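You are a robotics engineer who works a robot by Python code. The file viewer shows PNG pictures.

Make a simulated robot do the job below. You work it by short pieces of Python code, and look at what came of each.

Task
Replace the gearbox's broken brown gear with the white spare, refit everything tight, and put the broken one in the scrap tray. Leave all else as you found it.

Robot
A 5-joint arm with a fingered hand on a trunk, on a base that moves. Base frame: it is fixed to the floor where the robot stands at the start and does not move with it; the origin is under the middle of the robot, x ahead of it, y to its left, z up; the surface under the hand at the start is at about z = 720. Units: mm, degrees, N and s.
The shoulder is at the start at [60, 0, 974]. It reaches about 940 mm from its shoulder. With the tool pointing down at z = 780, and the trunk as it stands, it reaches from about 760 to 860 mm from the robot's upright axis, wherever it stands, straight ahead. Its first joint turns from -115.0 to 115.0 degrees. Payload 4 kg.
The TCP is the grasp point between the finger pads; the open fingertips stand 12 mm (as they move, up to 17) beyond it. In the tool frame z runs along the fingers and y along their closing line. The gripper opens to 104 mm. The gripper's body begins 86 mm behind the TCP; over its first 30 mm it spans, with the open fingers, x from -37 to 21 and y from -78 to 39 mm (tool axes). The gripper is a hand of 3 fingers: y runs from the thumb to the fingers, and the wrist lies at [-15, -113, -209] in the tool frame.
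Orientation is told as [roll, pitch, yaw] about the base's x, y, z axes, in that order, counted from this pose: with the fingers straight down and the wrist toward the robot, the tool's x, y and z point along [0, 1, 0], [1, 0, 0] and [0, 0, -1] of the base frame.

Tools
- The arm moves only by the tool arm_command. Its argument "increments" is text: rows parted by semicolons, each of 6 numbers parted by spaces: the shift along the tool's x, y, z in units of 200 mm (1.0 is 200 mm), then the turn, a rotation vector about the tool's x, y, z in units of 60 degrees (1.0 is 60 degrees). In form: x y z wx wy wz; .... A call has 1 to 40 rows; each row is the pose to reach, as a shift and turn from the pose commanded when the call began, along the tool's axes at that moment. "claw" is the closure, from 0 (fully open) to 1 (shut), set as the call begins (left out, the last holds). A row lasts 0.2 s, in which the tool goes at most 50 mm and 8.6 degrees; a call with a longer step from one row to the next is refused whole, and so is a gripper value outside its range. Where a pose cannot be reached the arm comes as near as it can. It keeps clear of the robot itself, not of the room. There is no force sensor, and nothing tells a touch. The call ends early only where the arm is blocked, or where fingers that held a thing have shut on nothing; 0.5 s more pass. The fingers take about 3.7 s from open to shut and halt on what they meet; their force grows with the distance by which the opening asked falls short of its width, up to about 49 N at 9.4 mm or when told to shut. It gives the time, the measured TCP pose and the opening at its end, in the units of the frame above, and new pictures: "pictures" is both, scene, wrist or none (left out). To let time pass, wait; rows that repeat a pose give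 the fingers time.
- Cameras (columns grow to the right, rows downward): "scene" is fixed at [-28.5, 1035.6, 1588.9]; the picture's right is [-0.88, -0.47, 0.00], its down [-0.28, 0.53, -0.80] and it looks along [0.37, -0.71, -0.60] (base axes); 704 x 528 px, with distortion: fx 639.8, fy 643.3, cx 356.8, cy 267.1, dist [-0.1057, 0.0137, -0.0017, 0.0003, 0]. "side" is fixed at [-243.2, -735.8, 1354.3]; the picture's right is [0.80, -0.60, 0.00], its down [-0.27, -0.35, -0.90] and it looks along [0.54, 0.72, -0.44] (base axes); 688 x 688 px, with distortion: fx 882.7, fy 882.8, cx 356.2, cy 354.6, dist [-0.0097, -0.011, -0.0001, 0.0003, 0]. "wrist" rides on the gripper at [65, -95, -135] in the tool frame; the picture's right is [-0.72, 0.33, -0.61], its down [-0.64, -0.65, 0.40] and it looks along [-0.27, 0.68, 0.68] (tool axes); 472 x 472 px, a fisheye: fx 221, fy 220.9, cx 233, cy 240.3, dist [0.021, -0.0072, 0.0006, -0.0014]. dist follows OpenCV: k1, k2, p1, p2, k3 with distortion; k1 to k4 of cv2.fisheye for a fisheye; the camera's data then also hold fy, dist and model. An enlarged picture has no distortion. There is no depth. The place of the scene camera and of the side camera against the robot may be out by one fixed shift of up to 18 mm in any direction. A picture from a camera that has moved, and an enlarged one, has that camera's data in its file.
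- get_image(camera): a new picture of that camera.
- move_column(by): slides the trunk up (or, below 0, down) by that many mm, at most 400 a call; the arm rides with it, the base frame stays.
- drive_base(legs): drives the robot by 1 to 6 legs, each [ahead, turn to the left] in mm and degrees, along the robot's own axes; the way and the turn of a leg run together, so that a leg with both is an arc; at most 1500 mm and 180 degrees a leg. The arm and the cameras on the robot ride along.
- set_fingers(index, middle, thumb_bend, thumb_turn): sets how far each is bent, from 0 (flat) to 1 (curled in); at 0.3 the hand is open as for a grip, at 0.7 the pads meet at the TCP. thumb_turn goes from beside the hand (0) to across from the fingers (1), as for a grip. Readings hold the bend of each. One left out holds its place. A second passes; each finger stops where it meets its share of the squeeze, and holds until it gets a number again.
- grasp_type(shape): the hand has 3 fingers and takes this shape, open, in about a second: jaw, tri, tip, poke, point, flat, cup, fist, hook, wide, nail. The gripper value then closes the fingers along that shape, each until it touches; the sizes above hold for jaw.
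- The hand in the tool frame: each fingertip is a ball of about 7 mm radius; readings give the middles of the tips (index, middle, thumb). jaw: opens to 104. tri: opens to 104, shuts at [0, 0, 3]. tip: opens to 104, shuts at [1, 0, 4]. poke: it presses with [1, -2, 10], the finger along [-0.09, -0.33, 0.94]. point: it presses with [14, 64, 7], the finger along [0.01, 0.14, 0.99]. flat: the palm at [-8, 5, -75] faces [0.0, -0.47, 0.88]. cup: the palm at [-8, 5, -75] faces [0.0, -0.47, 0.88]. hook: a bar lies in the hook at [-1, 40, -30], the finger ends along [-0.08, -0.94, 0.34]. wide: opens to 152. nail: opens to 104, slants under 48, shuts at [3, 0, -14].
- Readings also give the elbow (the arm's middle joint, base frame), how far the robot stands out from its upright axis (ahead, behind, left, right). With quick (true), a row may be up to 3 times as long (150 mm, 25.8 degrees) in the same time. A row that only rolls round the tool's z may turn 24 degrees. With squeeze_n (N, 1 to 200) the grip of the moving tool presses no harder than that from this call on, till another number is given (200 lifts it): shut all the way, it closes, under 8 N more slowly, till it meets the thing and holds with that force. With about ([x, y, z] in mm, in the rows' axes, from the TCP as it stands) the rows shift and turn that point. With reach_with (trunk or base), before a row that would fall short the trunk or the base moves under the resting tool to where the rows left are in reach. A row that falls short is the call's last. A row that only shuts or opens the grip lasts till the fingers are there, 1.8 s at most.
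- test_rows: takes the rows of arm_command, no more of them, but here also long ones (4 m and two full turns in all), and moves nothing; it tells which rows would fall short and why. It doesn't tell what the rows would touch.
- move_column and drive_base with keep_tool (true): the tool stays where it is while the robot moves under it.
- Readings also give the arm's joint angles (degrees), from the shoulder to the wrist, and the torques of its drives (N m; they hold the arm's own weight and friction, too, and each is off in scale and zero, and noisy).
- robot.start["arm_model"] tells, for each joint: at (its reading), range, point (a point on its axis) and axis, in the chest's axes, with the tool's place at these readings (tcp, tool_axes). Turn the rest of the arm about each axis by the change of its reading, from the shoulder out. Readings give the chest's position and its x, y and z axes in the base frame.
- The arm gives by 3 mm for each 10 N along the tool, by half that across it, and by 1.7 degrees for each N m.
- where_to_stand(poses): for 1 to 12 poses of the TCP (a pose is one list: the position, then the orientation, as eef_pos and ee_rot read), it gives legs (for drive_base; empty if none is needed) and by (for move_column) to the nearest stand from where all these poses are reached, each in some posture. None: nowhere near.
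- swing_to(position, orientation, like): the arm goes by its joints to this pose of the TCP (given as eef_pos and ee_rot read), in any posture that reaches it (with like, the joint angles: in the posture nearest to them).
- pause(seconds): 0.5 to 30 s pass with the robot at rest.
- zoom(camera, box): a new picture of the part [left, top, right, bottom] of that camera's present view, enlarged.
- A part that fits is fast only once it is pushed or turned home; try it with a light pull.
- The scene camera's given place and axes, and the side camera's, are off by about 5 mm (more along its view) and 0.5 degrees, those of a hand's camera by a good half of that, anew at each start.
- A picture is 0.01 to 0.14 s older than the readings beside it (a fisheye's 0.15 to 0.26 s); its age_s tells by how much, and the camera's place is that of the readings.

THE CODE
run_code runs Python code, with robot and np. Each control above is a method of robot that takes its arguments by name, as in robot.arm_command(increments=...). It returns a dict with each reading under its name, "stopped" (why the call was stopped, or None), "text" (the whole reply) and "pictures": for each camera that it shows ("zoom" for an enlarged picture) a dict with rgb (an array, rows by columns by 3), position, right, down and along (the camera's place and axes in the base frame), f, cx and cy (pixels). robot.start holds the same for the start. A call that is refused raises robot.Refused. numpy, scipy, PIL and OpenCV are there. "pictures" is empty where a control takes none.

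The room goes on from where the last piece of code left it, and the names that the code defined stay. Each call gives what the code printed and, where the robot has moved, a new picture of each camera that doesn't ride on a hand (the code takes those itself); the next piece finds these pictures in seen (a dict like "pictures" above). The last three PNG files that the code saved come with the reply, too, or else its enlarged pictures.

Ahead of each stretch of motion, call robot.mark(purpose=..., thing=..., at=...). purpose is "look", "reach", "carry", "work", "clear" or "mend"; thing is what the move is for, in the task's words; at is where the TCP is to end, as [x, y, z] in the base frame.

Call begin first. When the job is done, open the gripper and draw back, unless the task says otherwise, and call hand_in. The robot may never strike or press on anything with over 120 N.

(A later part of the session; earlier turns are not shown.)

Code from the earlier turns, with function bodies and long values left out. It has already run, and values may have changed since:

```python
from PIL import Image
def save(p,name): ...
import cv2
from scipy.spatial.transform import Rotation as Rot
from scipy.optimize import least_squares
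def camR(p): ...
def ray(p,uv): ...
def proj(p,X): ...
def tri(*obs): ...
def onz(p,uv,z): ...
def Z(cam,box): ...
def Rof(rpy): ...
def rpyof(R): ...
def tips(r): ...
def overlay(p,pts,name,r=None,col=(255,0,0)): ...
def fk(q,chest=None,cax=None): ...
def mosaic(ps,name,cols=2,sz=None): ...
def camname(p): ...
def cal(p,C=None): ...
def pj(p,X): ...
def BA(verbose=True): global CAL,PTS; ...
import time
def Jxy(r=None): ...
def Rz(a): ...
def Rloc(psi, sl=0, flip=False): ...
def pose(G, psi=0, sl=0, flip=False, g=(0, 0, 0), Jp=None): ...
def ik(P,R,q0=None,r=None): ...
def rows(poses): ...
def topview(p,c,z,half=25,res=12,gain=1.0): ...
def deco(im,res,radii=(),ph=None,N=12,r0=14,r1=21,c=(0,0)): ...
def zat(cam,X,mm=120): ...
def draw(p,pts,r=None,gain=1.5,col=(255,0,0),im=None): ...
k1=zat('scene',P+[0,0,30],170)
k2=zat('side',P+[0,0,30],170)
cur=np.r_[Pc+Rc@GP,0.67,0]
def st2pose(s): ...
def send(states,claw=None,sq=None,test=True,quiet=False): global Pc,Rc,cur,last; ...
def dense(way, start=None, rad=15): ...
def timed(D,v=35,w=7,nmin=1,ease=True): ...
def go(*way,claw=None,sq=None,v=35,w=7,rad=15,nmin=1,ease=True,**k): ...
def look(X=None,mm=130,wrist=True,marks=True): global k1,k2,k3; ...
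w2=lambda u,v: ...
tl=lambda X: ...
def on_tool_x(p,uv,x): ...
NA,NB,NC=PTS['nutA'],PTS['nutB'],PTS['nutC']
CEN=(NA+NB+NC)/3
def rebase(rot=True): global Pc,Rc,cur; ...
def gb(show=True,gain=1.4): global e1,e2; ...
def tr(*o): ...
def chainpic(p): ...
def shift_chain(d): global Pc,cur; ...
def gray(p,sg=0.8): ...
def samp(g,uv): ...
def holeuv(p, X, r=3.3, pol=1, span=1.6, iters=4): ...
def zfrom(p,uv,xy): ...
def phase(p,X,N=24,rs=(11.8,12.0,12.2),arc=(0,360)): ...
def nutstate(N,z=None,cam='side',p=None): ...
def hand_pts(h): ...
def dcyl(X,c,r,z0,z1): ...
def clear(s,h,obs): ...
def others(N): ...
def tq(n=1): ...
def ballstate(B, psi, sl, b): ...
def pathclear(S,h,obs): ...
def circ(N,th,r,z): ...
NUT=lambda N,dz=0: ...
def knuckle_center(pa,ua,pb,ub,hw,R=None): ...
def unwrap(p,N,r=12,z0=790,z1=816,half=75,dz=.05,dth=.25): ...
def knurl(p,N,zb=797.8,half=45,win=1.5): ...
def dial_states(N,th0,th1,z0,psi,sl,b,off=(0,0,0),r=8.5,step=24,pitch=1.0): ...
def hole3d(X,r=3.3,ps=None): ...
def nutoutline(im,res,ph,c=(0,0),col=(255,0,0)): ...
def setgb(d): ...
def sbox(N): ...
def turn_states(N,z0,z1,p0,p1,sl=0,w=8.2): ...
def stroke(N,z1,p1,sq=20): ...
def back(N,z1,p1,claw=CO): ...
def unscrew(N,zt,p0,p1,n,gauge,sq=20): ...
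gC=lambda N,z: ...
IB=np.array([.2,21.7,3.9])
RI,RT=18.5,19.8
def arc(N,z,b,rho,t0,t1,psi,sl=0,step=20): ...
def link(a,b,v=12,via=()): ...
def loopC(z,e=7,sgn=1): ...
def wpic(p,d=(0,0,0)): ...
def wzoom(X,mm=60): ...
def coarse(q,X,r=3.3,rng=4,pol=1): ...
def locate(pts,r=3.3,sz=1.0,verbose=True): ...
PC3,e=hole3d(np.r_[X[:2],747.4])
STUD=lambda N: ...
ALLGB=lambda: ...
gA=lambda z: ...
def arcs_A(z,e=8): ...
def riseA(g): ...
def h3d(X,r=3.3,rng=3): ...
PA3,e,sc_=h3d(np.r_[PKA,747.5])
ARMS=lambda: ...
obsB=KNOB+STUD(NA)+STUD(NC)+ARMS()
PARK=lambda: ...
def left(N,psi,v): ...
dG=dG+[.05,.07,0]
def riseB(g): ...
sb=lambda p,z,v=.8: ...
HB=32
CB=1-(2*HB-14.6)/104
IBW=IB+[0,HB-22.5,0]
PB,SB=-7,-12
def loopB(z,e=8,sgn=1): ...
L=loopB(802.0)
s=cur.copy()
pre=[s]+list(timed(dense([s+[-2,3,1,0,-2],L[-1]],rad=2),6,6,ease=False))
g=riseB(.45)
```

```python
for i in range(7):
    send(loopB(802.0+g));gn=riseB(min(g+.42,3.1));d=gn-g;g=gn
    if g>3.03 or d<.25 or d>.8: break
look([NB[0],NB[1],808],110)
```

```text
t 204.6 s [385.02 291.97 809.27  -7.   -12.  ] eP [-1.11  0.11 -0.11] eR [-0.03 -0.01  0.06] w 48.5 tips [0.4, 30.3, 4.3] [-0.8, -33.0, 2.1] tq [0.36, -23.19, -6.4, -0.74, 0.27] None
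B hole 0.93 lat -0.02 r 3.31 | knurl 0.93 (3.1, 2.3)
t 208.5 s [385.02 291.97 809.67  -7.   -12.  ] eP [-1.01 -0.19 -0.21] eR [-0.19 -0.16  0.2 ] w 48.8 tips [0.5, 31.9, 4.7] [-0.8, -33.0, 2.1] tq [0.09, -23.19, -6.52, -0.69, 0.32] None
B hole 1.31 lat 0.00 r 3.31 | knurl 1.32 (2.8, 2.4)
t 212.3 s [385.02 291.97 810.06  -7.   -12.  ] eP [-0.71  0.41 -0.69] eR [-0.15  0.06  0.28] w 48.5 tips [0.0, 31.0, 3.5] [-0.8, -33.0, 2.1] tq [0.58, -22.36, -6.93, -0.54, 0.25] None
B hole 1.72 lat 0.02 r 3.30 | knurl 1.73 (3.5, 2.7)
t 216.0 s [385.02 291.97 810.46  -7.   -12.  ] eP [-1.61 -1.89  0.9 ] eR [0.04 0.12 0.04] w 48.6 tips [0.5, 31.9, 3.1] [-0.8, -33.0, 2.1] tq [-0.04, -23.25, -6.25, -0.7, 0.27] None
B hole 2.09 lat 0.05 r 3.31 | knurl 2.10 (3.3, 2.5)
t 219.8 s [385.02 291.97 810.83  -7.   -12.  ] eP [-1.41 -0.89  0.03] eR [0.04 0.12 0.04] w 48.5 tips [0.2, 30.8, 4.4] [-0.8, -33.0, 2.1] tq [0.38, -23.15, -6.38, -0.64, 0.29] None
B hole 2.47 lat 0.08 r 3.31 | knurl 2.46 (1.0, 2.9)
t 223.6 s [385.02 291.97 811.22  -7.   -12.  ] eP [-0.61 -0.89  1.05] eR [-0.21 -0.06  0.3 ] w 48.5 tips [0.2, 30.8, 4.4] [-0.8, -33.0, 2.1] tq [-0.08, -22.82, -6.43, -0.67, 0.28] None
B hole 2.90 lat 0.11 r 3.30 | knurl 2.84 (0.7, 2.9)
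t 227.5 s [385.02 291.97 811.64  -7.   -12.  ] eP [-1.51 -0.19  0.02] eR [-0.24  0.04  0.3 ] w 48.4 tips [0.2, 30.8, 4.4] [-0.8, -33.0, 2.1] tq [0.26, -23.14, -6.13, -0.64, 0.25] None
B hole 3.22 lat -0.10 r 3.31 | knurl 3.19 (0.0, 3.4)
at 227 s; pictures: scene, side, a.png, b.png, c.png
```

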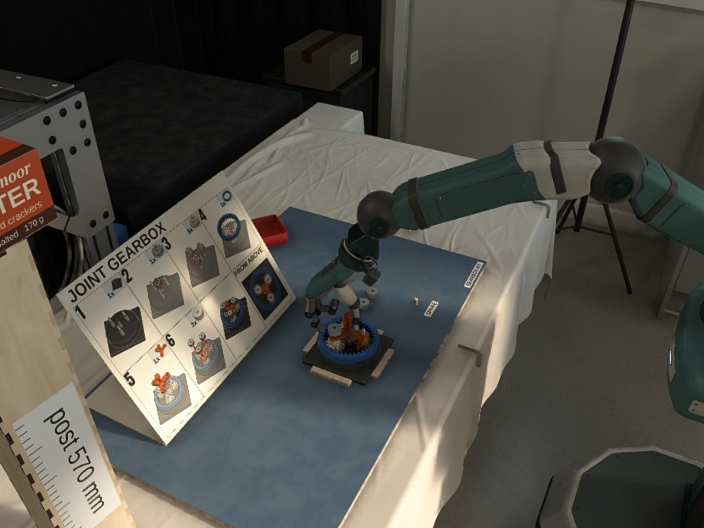

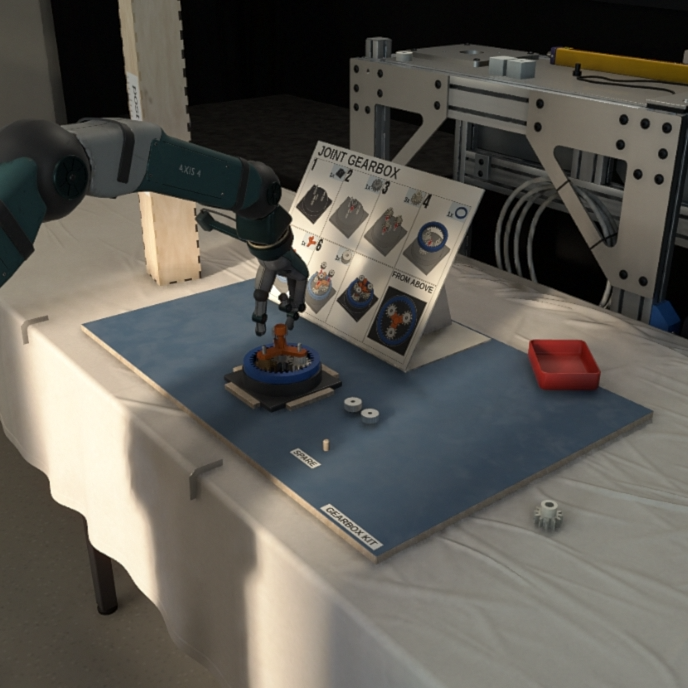

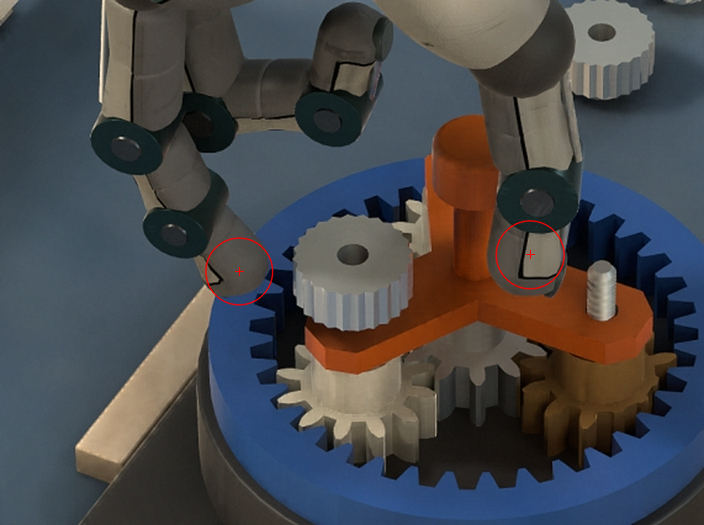

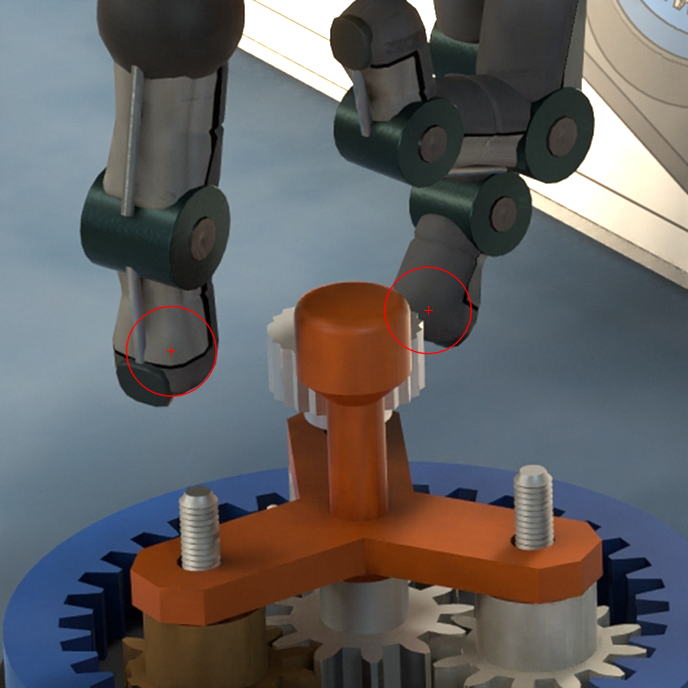

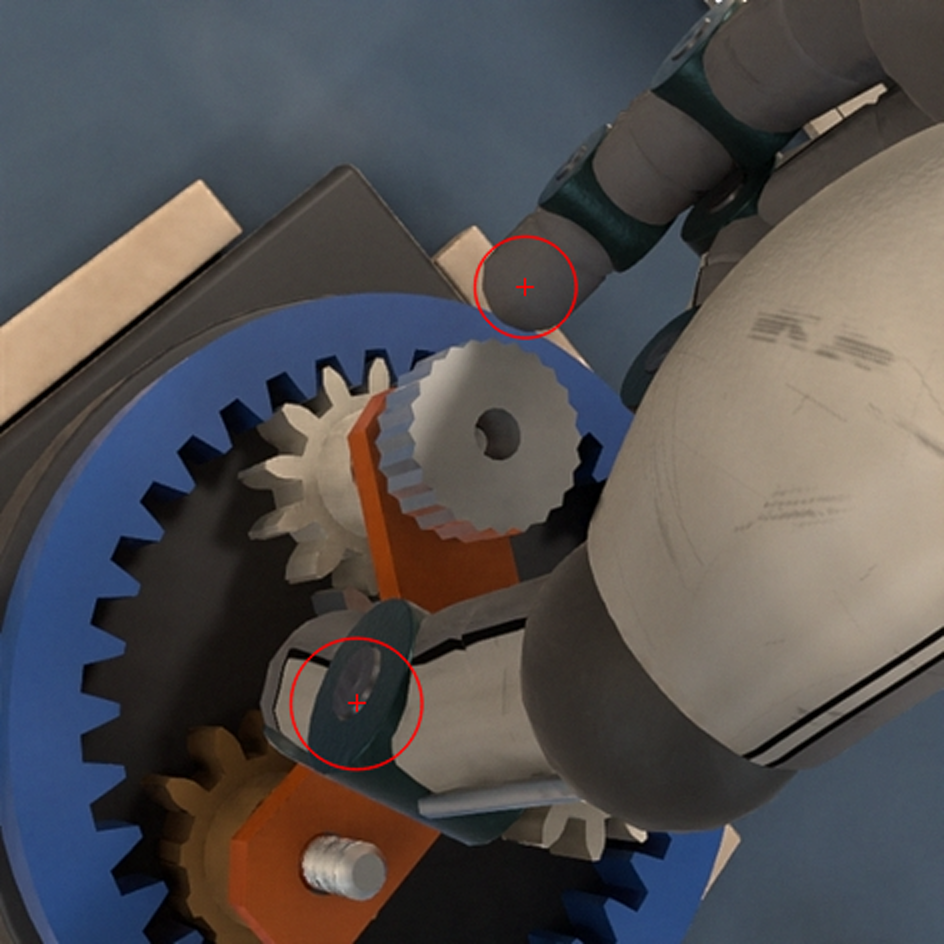

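```python
robot.mark(purpose='reach',thing='gearbox nut',at=[390,290,809])
t=sb(-20,805.3,0)
S=[cur+[5,1,-1,-3,3]];S+=list(timed(dense([t],start=S[0]),4,5,ease=False))
print(pathclear(S,27,obsB),pathclear([t+[0,0,z,0,0] for z in range(0,30,4)],17,obsB))
send(S,claw=.69);time.sleep(.5)
p=zat('scene',NB,70);XB=onz(cal(p),holeuv(p,NB+[0,0,3])[0],NB[2]+3.05);print(XB-NB)
d=locate([XB]);look([NB[0],NB[1],808],90)
```

```text
[5.7 5.6 5.2 6.  4. ] [1.2 1.8 3.3 4.6 6.5 7.1 8.  8.8]
t 229.1 s [390.08 291.05 805.3  -20.     0.  ] eP [-1.2  -0.5  -0.16] eR [-0.01 -0.2   0.02] w 32.2 tips [0.4, 24.9, 4.7] [-0.3, -24.4, 2.7] tq [0.24, -20.82, -6.33, -0.85, 0.24] None
[-0.03 -0.31  3.05]
  hole [390.05 290.73 810.78] score 0.30 r 3.27 e 0.02 [-0.08  0.59  0.  ]
hand offset [ 0.06 -0.58  0.03  0.01  0.    0.  ] res 0.29
at 229 s; pictures: scene, side, a.png, b.png, c.png
```

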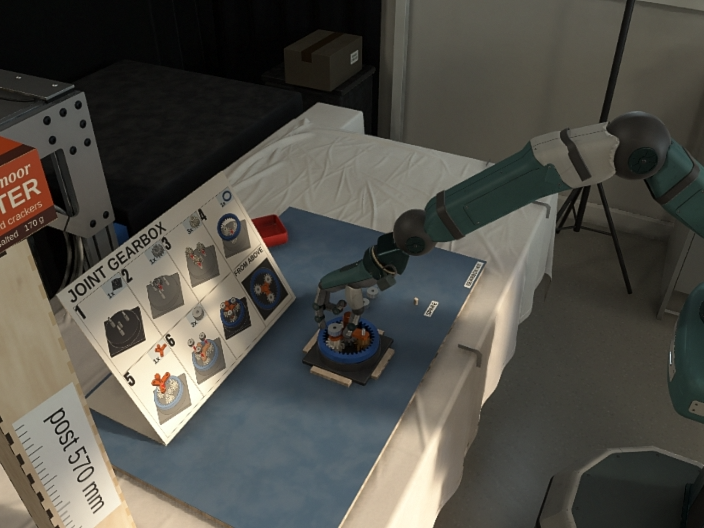

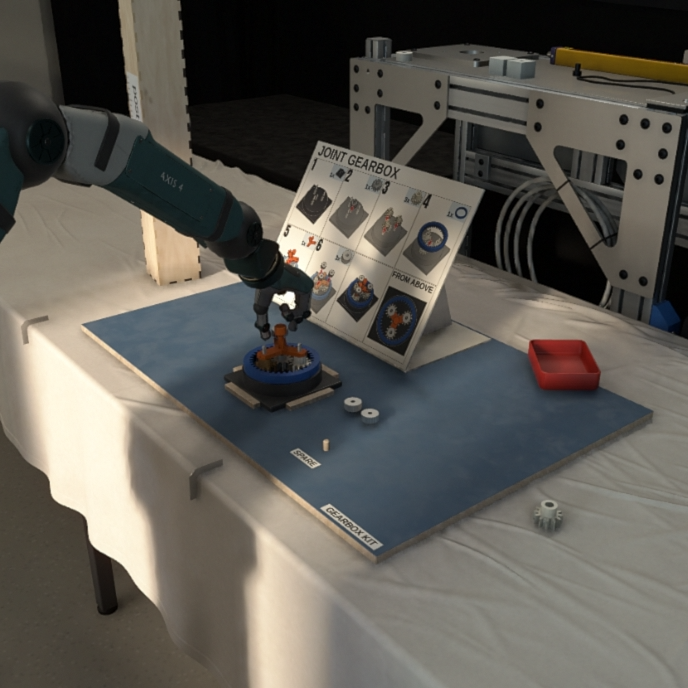

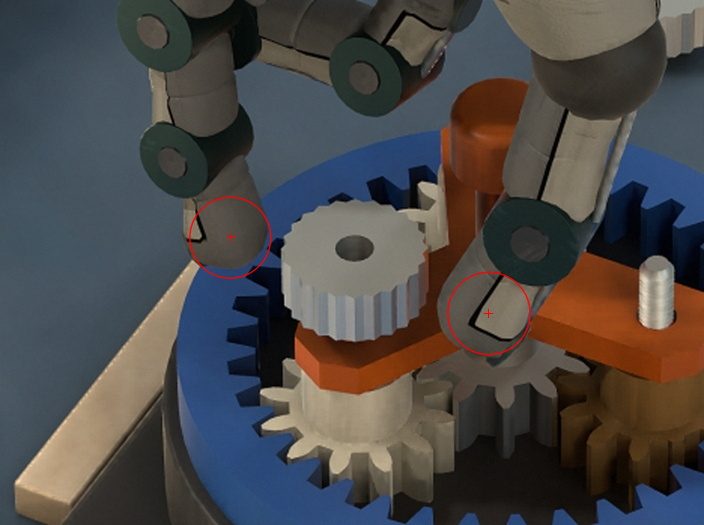

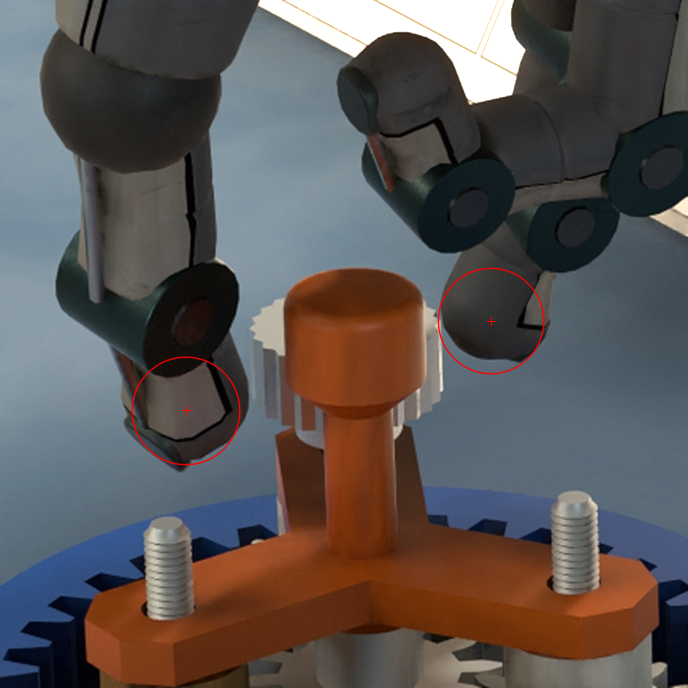

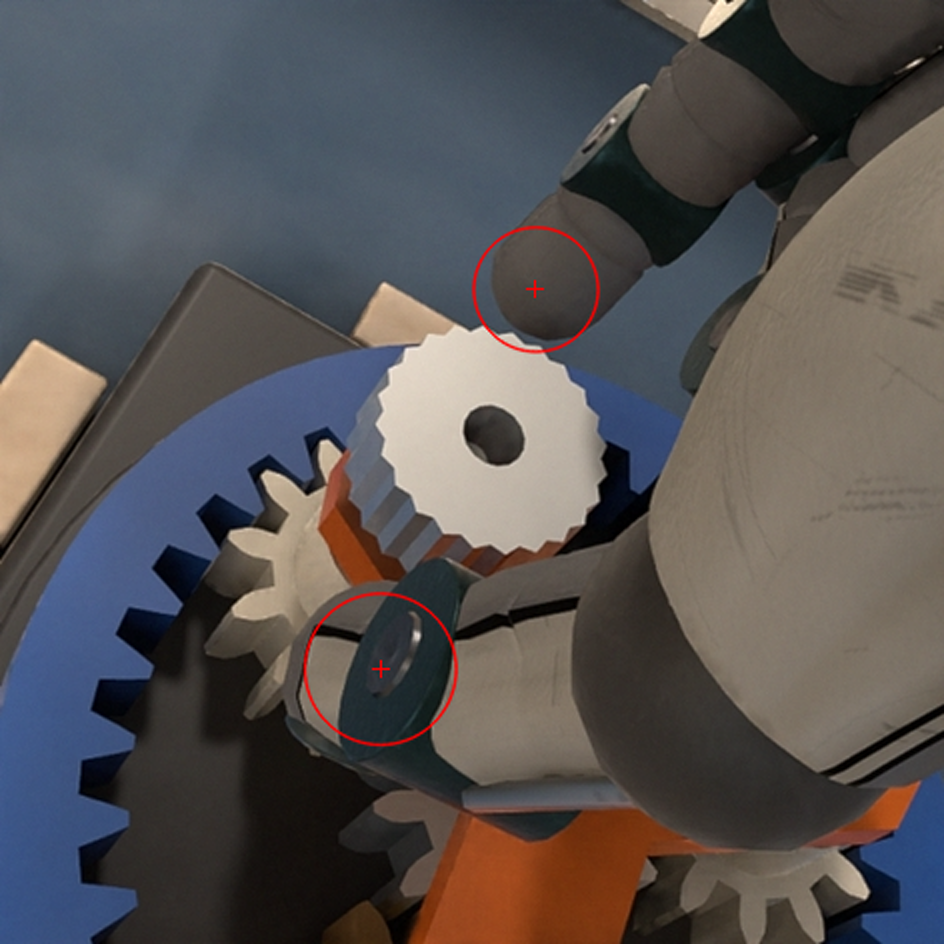

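```python
shift_chain([0,-.5,0])
s0=cur+[0,.2,.2,0,0]
PKB=np.array([410,55.])
robot.mark(purpose='carry',thing='gearbox nut',at=[410,54,746])
send([s0]*5+[s0+[0,0,z,0,0] for z in(1,2.5,4.5)],claw=1,sq=12);time.sleep(.3)
p=zat('scene',NB,70);X1,sc_=coarse(cal(p),NB+[0,0,7]);z,lat=zfrom(p,holeuv(p,X1)[0],NB);print(z-NB[2],lat,sc_)
assert z-NB[2]>5
a=cur.copy()
S=[a+[0,0,z,0,0] for z in(2,5,9)]+list(timed(dense([[a[0],a[1],835,-20],[a[0]+14,a[1]-5,858,-20],[425,170,840,-20],[PKB[0],PKB[1],790,-20],[PKB[0],PKB[1],746,-20]],start=a+[0,0,9,0,0],rad=10),28,7))
pc=pathclear(S,17,obsB+ALLGB()+PARK());print(pc);assert pc.min()>2
send(S);time.sleep(.5)
X,e,sc_=h3d(np.r_[PKB,751.5]);print(X,e,sc_)
look([PKB[0],PKB[1],745],90)
```

```text
t 231.8 s [390.08 290.75 810.   -20.     0.  ] eP [-1.    0.1   1.24] eR [-0.01 -0.1   0.04] w 19.2 tips [-0.4, 16.1, 4.0] [0.3, -17.7, 2.9] tq [-0.09, -20.75, -6.15, -0.65, 0.29] None
6.921375672588397 0.5389209552950953 0.30000000000000004
[ 2.4  3.1  5.6  7.4 13.9 19.9 22.3 39.9 53.5 71.4 70.3 59.9 48.2 41.5 26.7 19.1 18.3]
t 235.6 s [410.  55. 746. -20.   0.] eP [-1.3   0.82  2.34] eR [-0.01 -0.31  0.17] w 19.0 tips [-0.4, 16.1, 4.0] [0.3, -17.7, 2.9] tq [0.15, -20.46, -5.86, -0.87, 0.28] None
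[408.88  56.4  753.48] 0.1 [0.29 3.3  0.3  3.29]
at 236 s; pictures: scene, side, a.png, b.png, c.png
```

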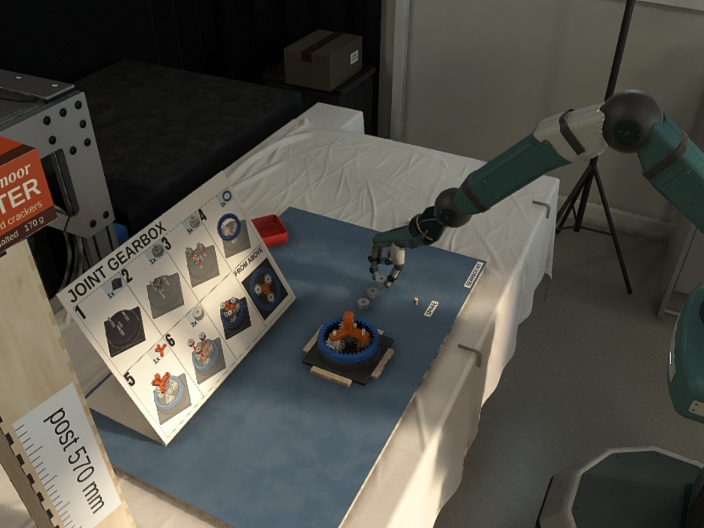

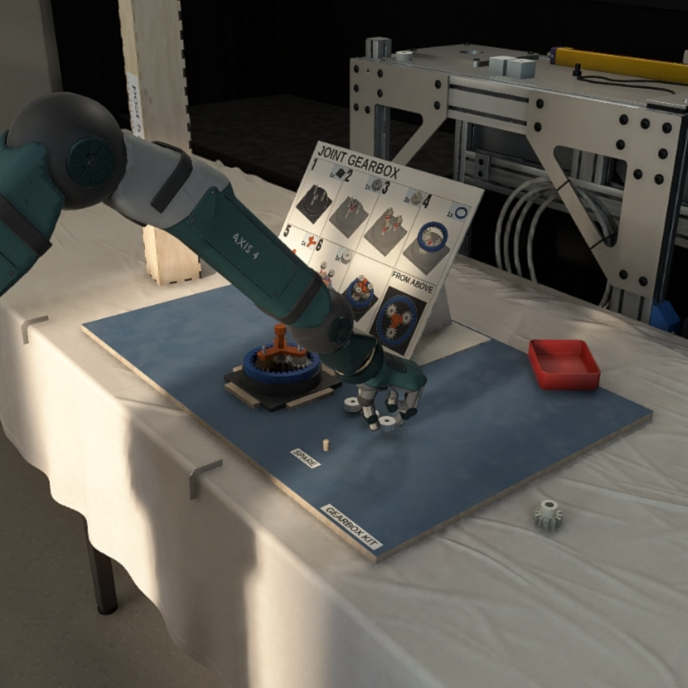

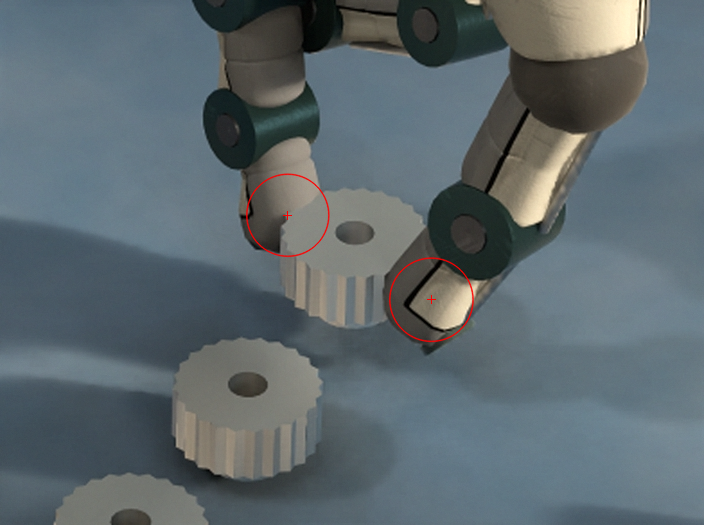

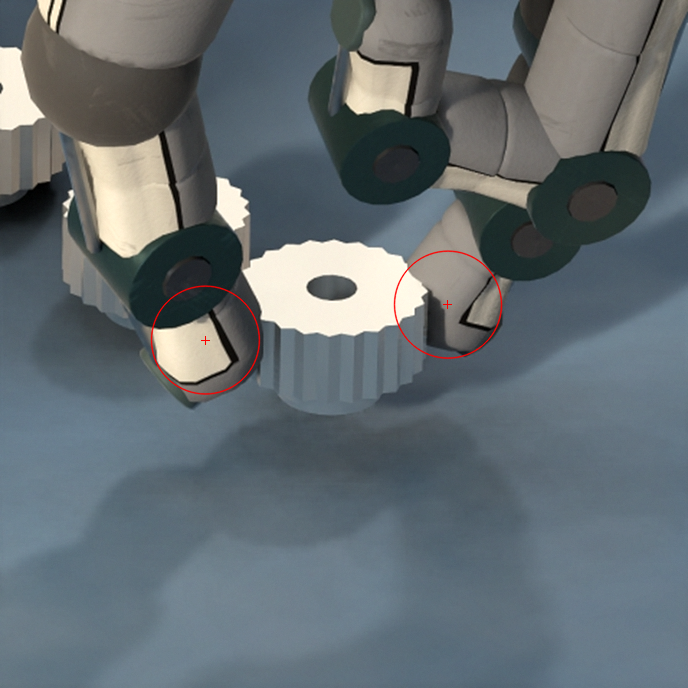

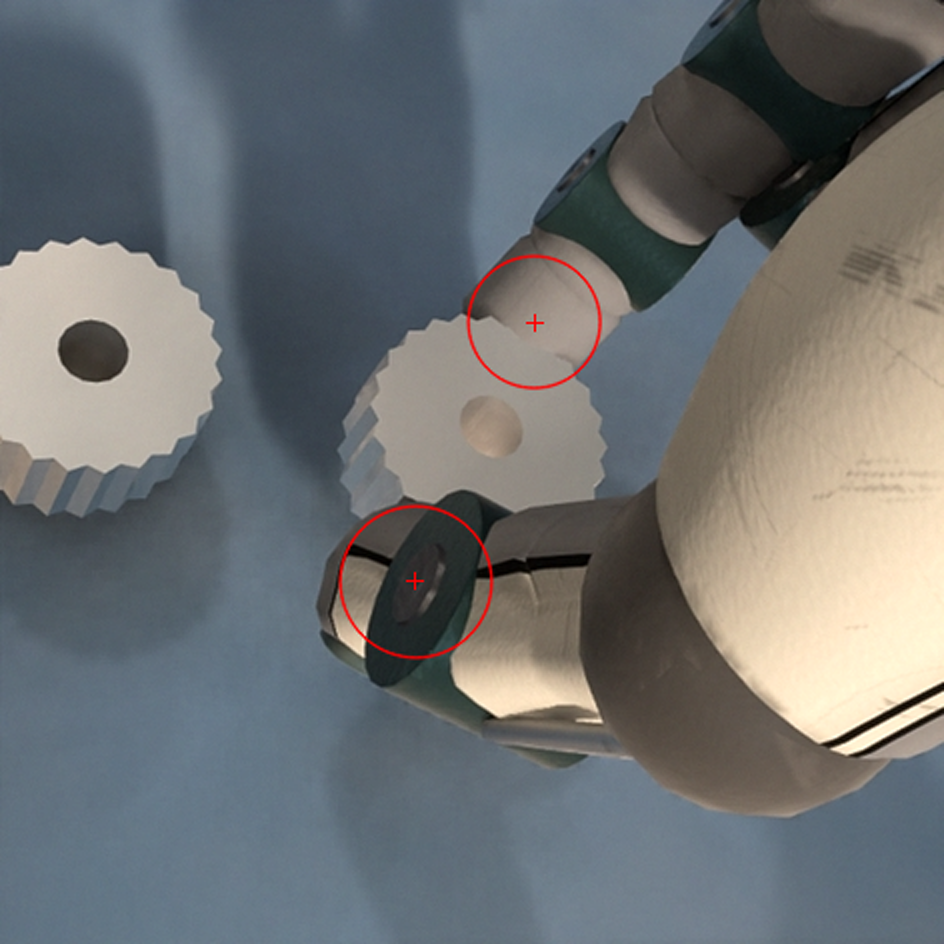

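```python
go(cur+[0,0,-6.2,0,0],v=4)
REF1=gb(False)
robot.mark(purpose='clear',thing='gearbox nut',at=[410,54,770])
s=cur.copy()
send([s,s+[0,0,8,0,0],s+[0,0,22,0,0]],claw=.69)
robot.mark(purpose='reach',thing='orange carrier',at=[375.9,264.8,825])
S=timed(dense([[405,100,830,-14],[CEN[0]+2,CEN[1]-15,858,0],[CEN[0],CEN[1],840,0],[CEN[0],CEN[1],821.5,0]],rad=14),35,8)
pc=pathclear(S,23,obsB+ALLGB()+PARK());print(pc);assert pc.min()>2
send(S);time.sleep(.5)
PB3,e,sc_=h3d(np.r_[X[:2],747.5]);print(PB3,e,sc_)
PARK=lambda:[(p,12.5,732,747.6) for p in(PC3,PA3,PB3)]
look([CEN[0],CEN[1],812],100)
def ring(im,q,c,r,col=(0,255,0),n=None):
    th=np.radians(np.arange(0,360,5));P=pj(q,np.array(c)+r*np.c_[np.cos(th),np.sin(th),0*th])
    cv2.polylines(im,[np.round(P*16).astype(np.int32)],True,col,1,cv2.LINE_AA,4);return im
def up2(q,k=2,gain=1.5):
    q=dict(q);q['rgb']=cv2.resize(np.clip(q['rgb']*float(gain),0,255).astype(np.uint8),None,fx=k,fy=k,interpolation=cv2.INTER_CUBIC)
    q['f']*=k;q['cx']=(q['cx']+.5)*k-.5;q['cy']=(q['cy']+.5)*k-.5;return q
q=up2(wpic(k3));im=q['rgb']
for N in(NA,NB,NC): ring(im,q,np.r_[N[:2],804.6],2.1)
ring(im,q,np.r_[CEN[:2],827],9);ring(im,q,np.r_[CEN[:2],817],9)
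Image.fromarray(im).save('c.png')
```

```text
t 236.7 s [410.   55.  739.8 -20.    0. ] eP [-1.9   0.42  2.44] eR [-0.01 -0.31  0.17] w 19.0 tips [-0.4, 16.1, 4.0] [0.3, -17.7, 2.9] tq [-0.16, -20.79, -4.78, -0.77, 0.37] None
t 238.4 s [410.   55.  761.8 -20.    0. ] eP [-1.4  -0.08  0.34] eR [-0.11 -0.28  0.17] w 32.9 tips [0.1, 23.5, 3.6] [-0.1, -25.5, 3.2] tq [0.25, -19.87, -6.14, -0.82, 0.32] None
[25.3 36.5 60.5 79.  83.6 67.5 47.8 30.  15.8  6.5  6.3]
t 241.1 s [375.85 264.79 821.5    0.     0.  ] eP [-1.12 -1.22  0.5 ] eR [-0.19 -0.07  0.29] w 32.9 tips [0.1, 23.5, 3.6] [-0.1, -25.5, 3.2] tq [-0.16, -20.31, -6.18, -0.81, 0.39] None
[408.5   55.82 747.47] 0.11 [0.3  3.3  0.3  3.28]
at 241 s; pictures: scene, side, a.png, b.png, c.png
```

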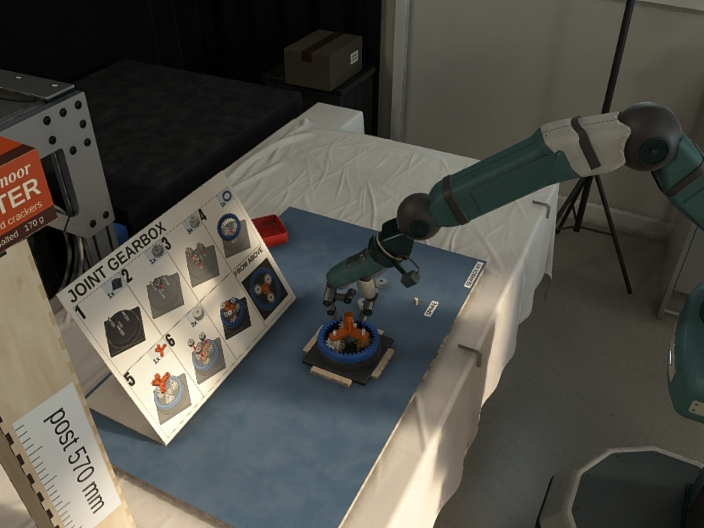

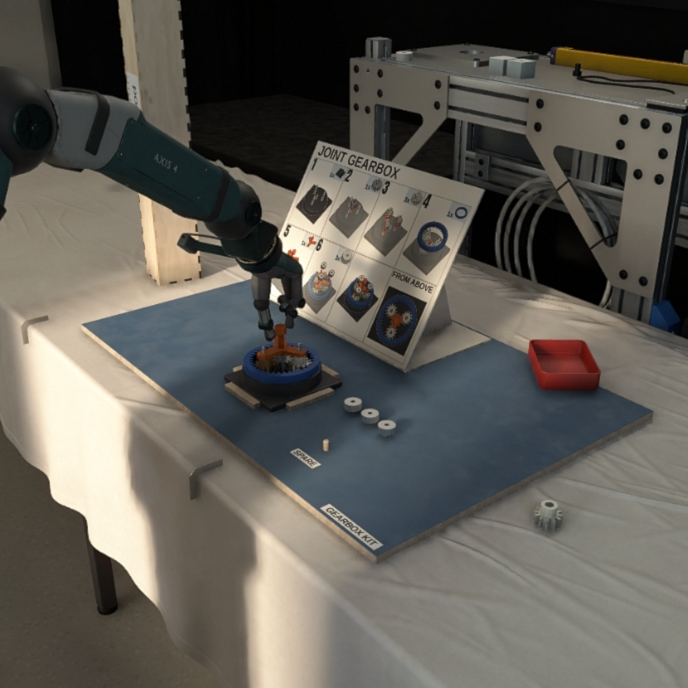

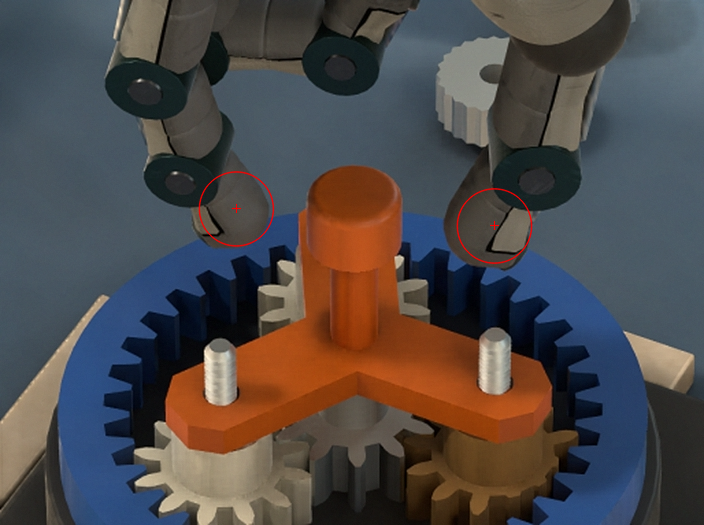

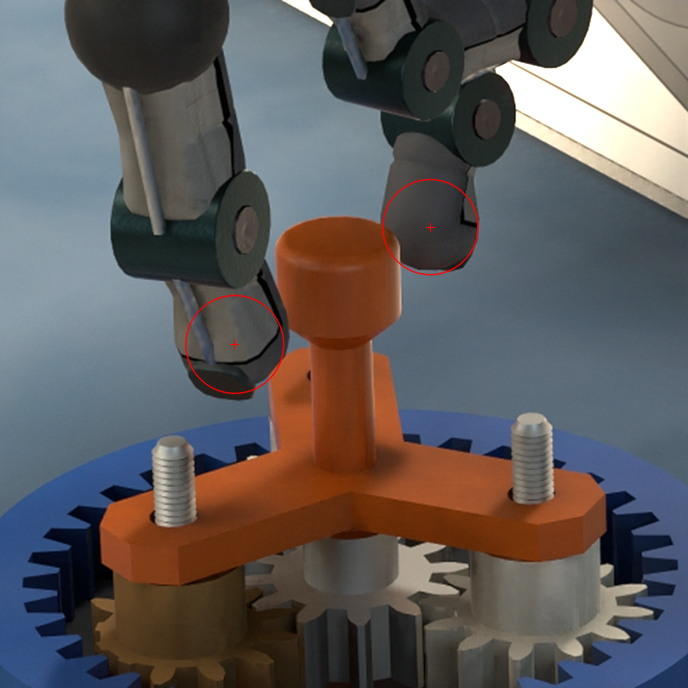

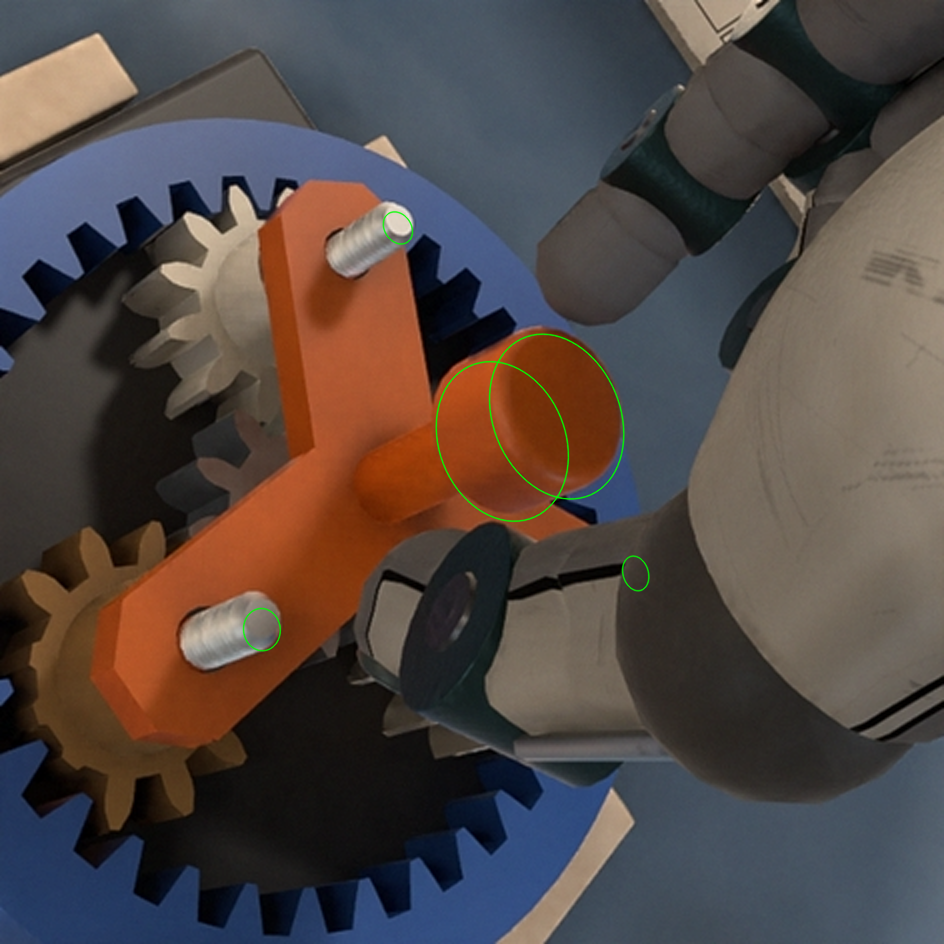

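```python
print(tr((k1,(495,334)),(k2,(173,441)))-NA, tr((k1,(232,208)),(k2,(428,226)))/2+tr((k1,(485,226)),(k2,(235,342)))/2-cur[:3])
s0=cur+[.5,.3,0,0,0]
PKK=np.array([420,-18.])
robot.mark(purpose='carry',thing='orange carrier',at=[420,-18,772])
send([s0]*6+[s0+[0,0,z,0,0] for z in(1,3,6,10,14,17,19,20)],claw=1,sq=14);time.sleep(.5)
look([CEN[0],CEN[1],815],100)
```

```text
[-0.26 -0.17 -2.93] [-1.47 -0.46  0.67]
t 245.2 s [376.35 265.09 841.5    0.     0.  ] eP [-1.82  0.08  1.9 ] eR [-0.15 -0.17  0.28] w 13.1 tips [0.8, 10.6, 4.6] [0.0, -15.8, 2.1] tq [-0.48, -20.56, -6.9, -0.71, 0.31] None
at 245 s; pictures: scene, side, a.png, b.png, c.png
```

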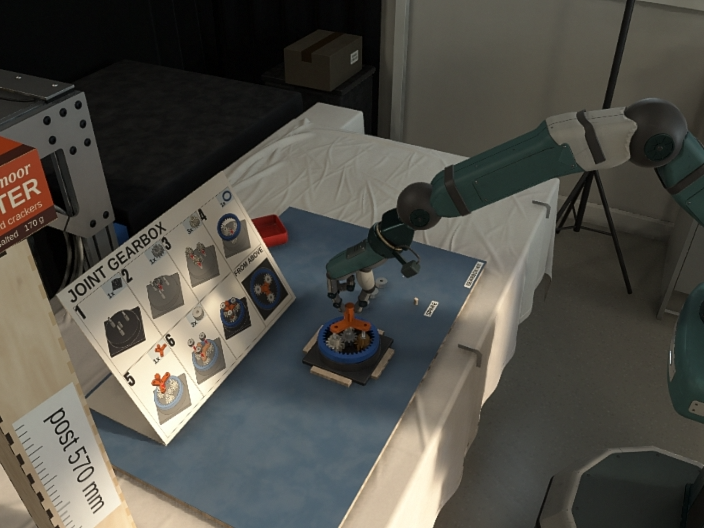

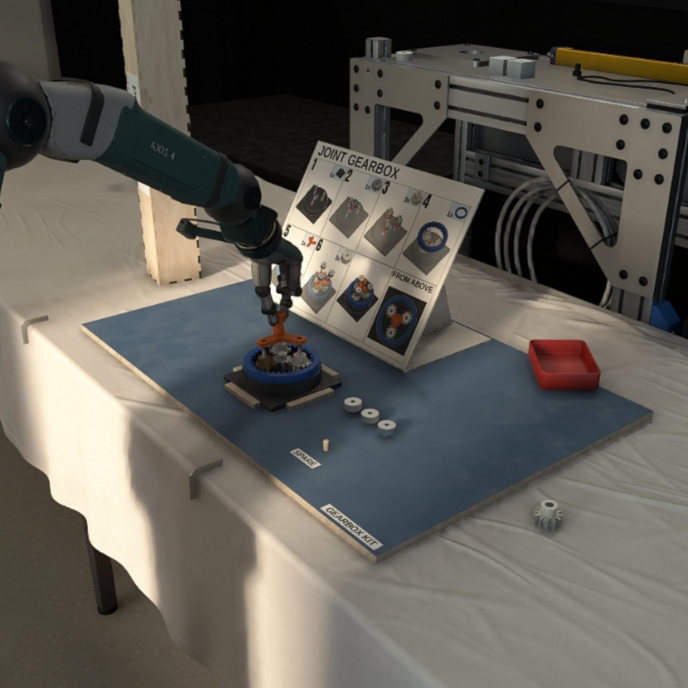

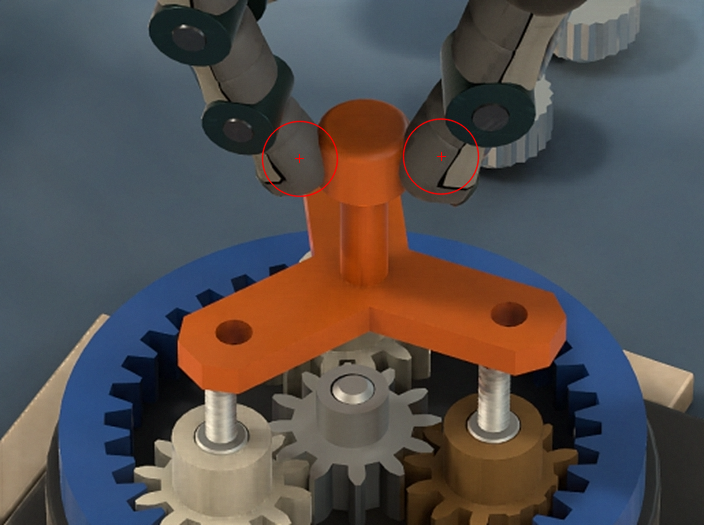

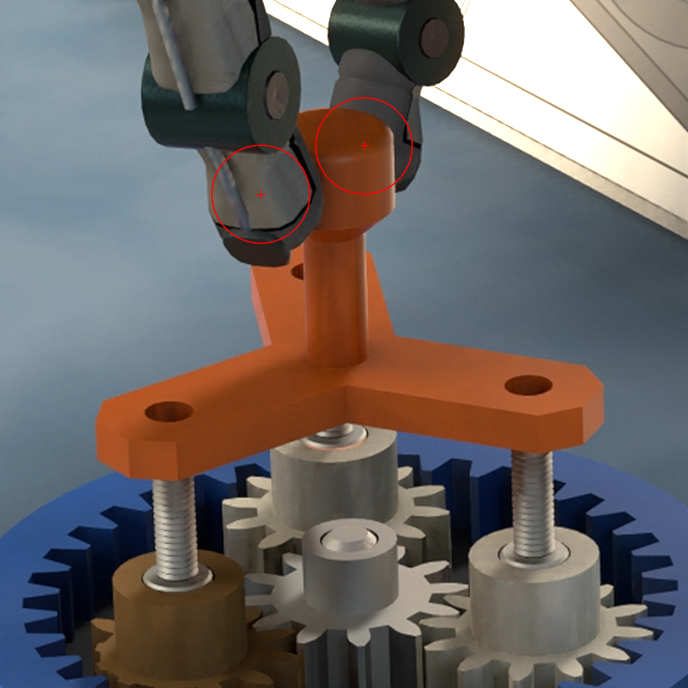

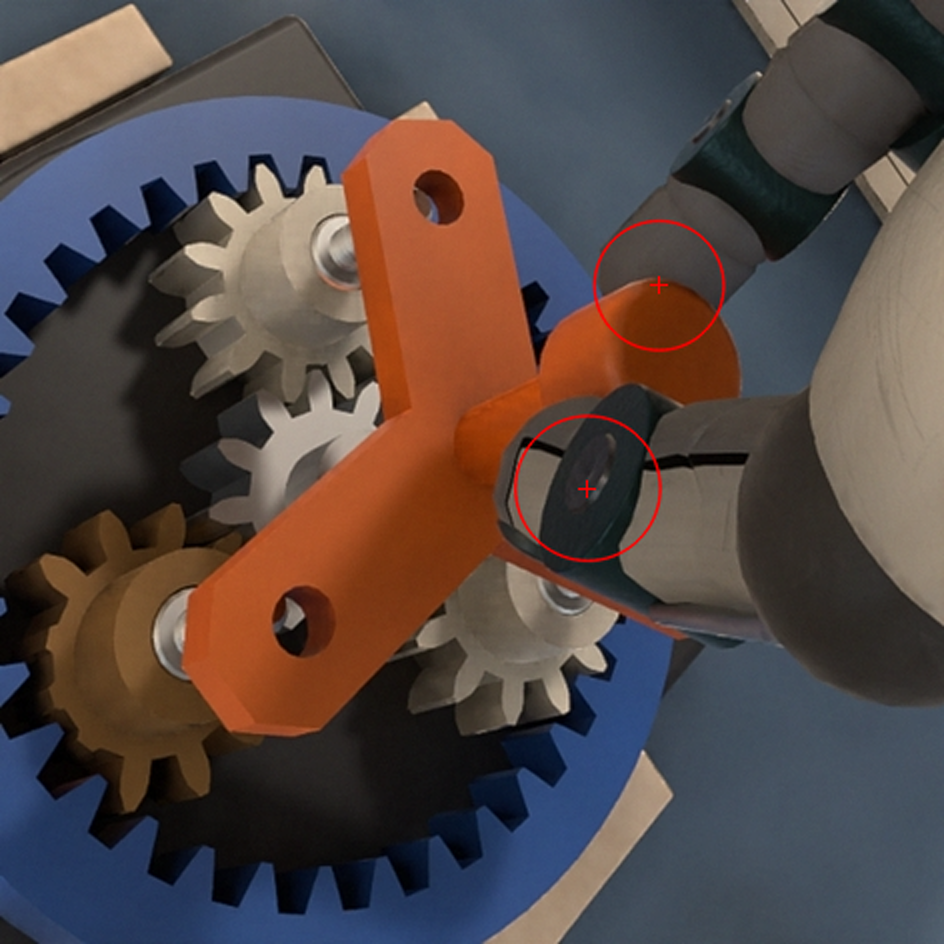

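```python
HL=np.array([[30*np.cos(np.radians(a)),30*np.sin(np.radians(a)),0] for a in(181.4,61.4,-58.6)])
def redpic(q):
    q=dict(q);q['rgb']=np.repeat(q['rgb'][...,:1],3,2);return q
def carrier_pose(c,yaw=0,rng=4,save_=True,level=False):
    c=np.array(c,float);qs=[cal(zat('scene',c,100)),cal(zat('side',c,100))];obs=[]
    for q in qs:
        for h in HL:
            X=c+Rz(yaw)@h;qr=redpic(q);X1,sc=coarse(qr,X,3.5,rng);uv,rr,e=holeuv(qr,X1,3.5,span=.8)
            if sc>.17 and abs(rr-3.5)<.2 and e<.06: obs.append((q,uv,h))
    f=lambda x:np.concatenate([(pj(q,x[:3]+Rot.from_rotvec(np.radians(x[3:])).apply(h))[0]-uv) for q,uv,h in obs]+[x[3:5]*(100 if level else .02)])
    s=least_squares(f,np.r_[c,0,0,yaw]);print('carrier',s.x,'n',len(obs),'res',np.abs(s.fun).max().round(2))
    if save_:
        for q,nm in zip(qs,('a.png','b.png')):
            im=np.clip(q['rgb']*1.5,0,255).astype(np.uint8)
            for h in HL: ring(im,q,s.x[:3]+Rot.from_rotvec(np.radians(s.x[3:])).apply(h),3.5)
            Image.fromarray(im).save(nm)
    return s.x
kp=carrier_pose([CEN[0]-2,CEN[1]-1,813.5]);print(kp[:3]-cur[:3])
dzK=kp[2]-cur[2]
go([385,215,852,0],[PKK[0],PKK[1]+15,825,0],[PKK[0],PKK[1],738.5-dzK+3,0],v=30,rad=18);time.sleep(.5)
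kp=carrier_pose(cur[:3]+[-3,0,dzK+1],-23.6,5)
```

```text
carrier [373.9  261.07 813.11  -7.26   1.76  -2.77] n 4 res 1.31
[ -2.46  -4.02 -28.39]
t 248.4 s [420.   -18.   769.89   0.     0.  ] eP [-1.22 -1.35  0.11] eR [-0.21 -0.19  0.22] w 12.8 tips [1.7, 10.3, 4.0] [1.3, -16.7, 3.3] tq [0.26, -21.08, -6.25, -0.84, 0.31] None
carrier [417.03 -18.5  742.9    1.16  -0.74 -23.34] n 4 res 0.88
at 248 s; pictures: scene, side, a.png, b.png
```

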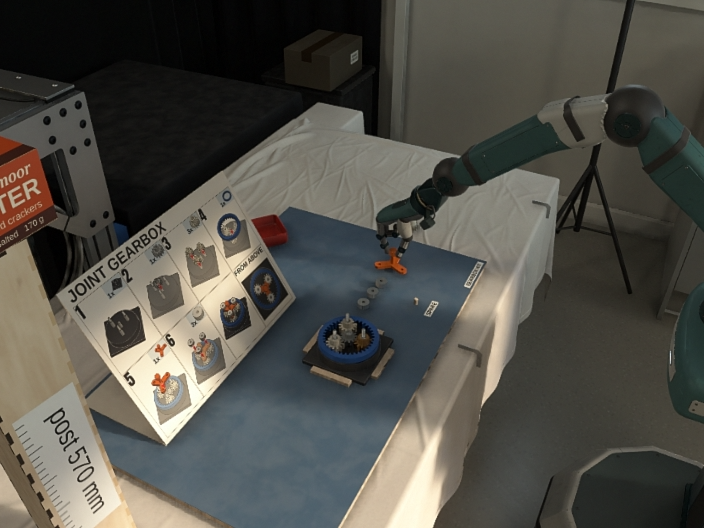

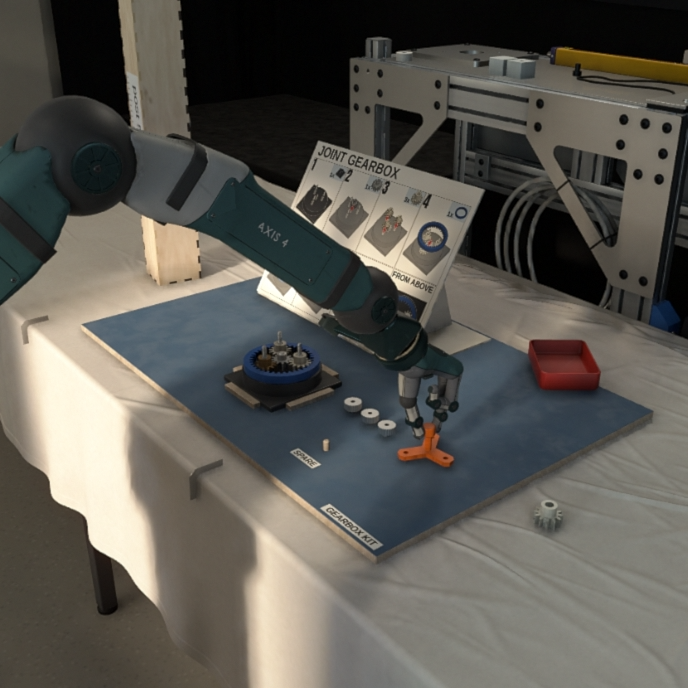

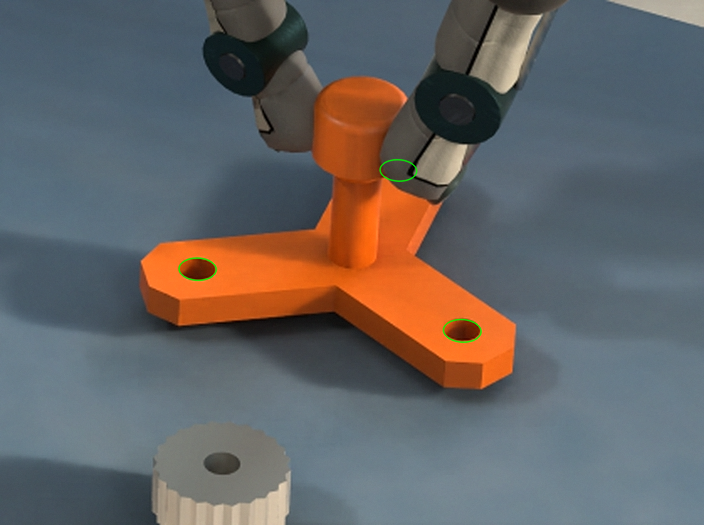

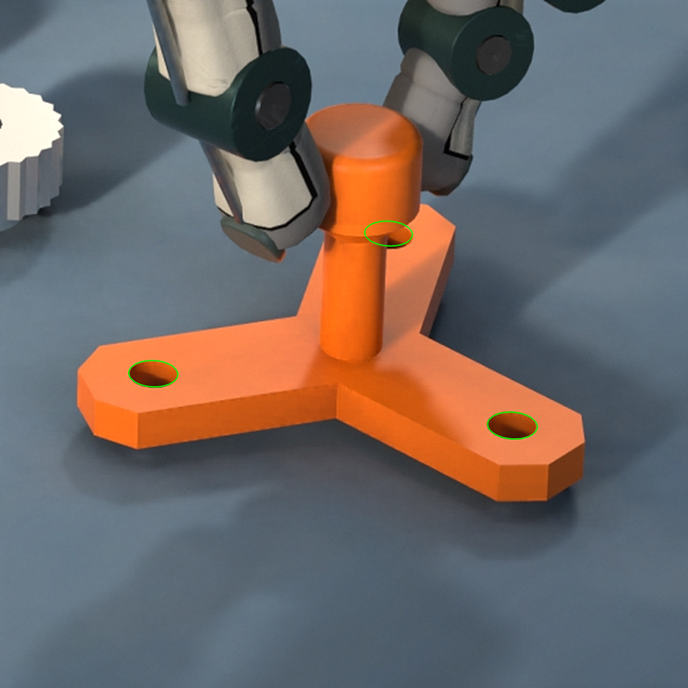

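```python
go(cur+[0,0,-4.7,0,0],v=4)
robot.mark(purpose='clear',thing='orange carrier',at=[420,-18,795])
s=cur.copy()
send([s,s+[0,0,8,0,0],s+[0,0,22,0,0]],claw=.75);time.sleep(.5)
KP=carrier_pose(kp[:3]-[0,0,4.4],kp[5]);carrier_pose(kp[:3]-[0,0,4.4],kp[5],level=True)
o1=zat('scene',np.r_[CEN[:2],785],115);o2=zat('side',np.r_[CEN[:2],785],115)
Image.fromarray(draw(o2,[np.r_[n[:2],804.8] for n in(NA,NB,NC)])).save('a.png')
for p,nm in((o1,'b.png'),(o2,'c.png')):
    im=topview(p,CEN,774.6,half=58,res=8,gain=1.7)
    im=deco(im,8,[],1.4,r0=15,r1=19)
    for n in(NA,NB,NC): im=deco(im,8,[],16.4,c=(n-CEN)[:2],r0=15,r1=19)
    Image.fromarray(im).save(nm)
for N in(NA,NB,NC): print(h3d(np.r_[N[:2],786.5],5.3,1))
```

```text
t 249.3 s [420.   -18.   765.19   0.     0.  ] eP [-0.32 -1.35  1.91] eR [-0.21 -0.19  0.22] w 12.8 tips [1.7, 10.3, 4.0] [1.3, -16.7, 3.3] tq [-0.16, -21.27, -6.4, -0.81, 0.26] None
t 250.9 s [420.   -18.   787.19   0.     0.  ] eP [-1.82  0.65  2.31] eR [-0.21 -0.29  0.22] w 27.2 tips [0.5, 20.2, 3.7] [-0.2, -20.8, 3.3] tq [-0.05, -19.8, -5.89, -0.73, 0.24] None
carrier [416.97 -18.9  738.53   0.45  -0.17 -23.6 ] n 4 res 0.72
carrier [416.94 -19.05 738.5    0.    -0.   -23.91] n 4 res 0.67
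(array([346.07, 263.12, 786.7 ]), 0.35, array([0.05, 5.02, 0.06, 5.12]))
(array([390.18, 291.1 , 786.61]), 0.4, array([0.17, 5.37, 0.13, 5.08]))
(array([392.02, 238.73, 786.25]), 0.64, array([0.21, 5.35, 0.12, 5.26]))
at 251 s; pictures: scene, side, a.png, b.png, c.png
```

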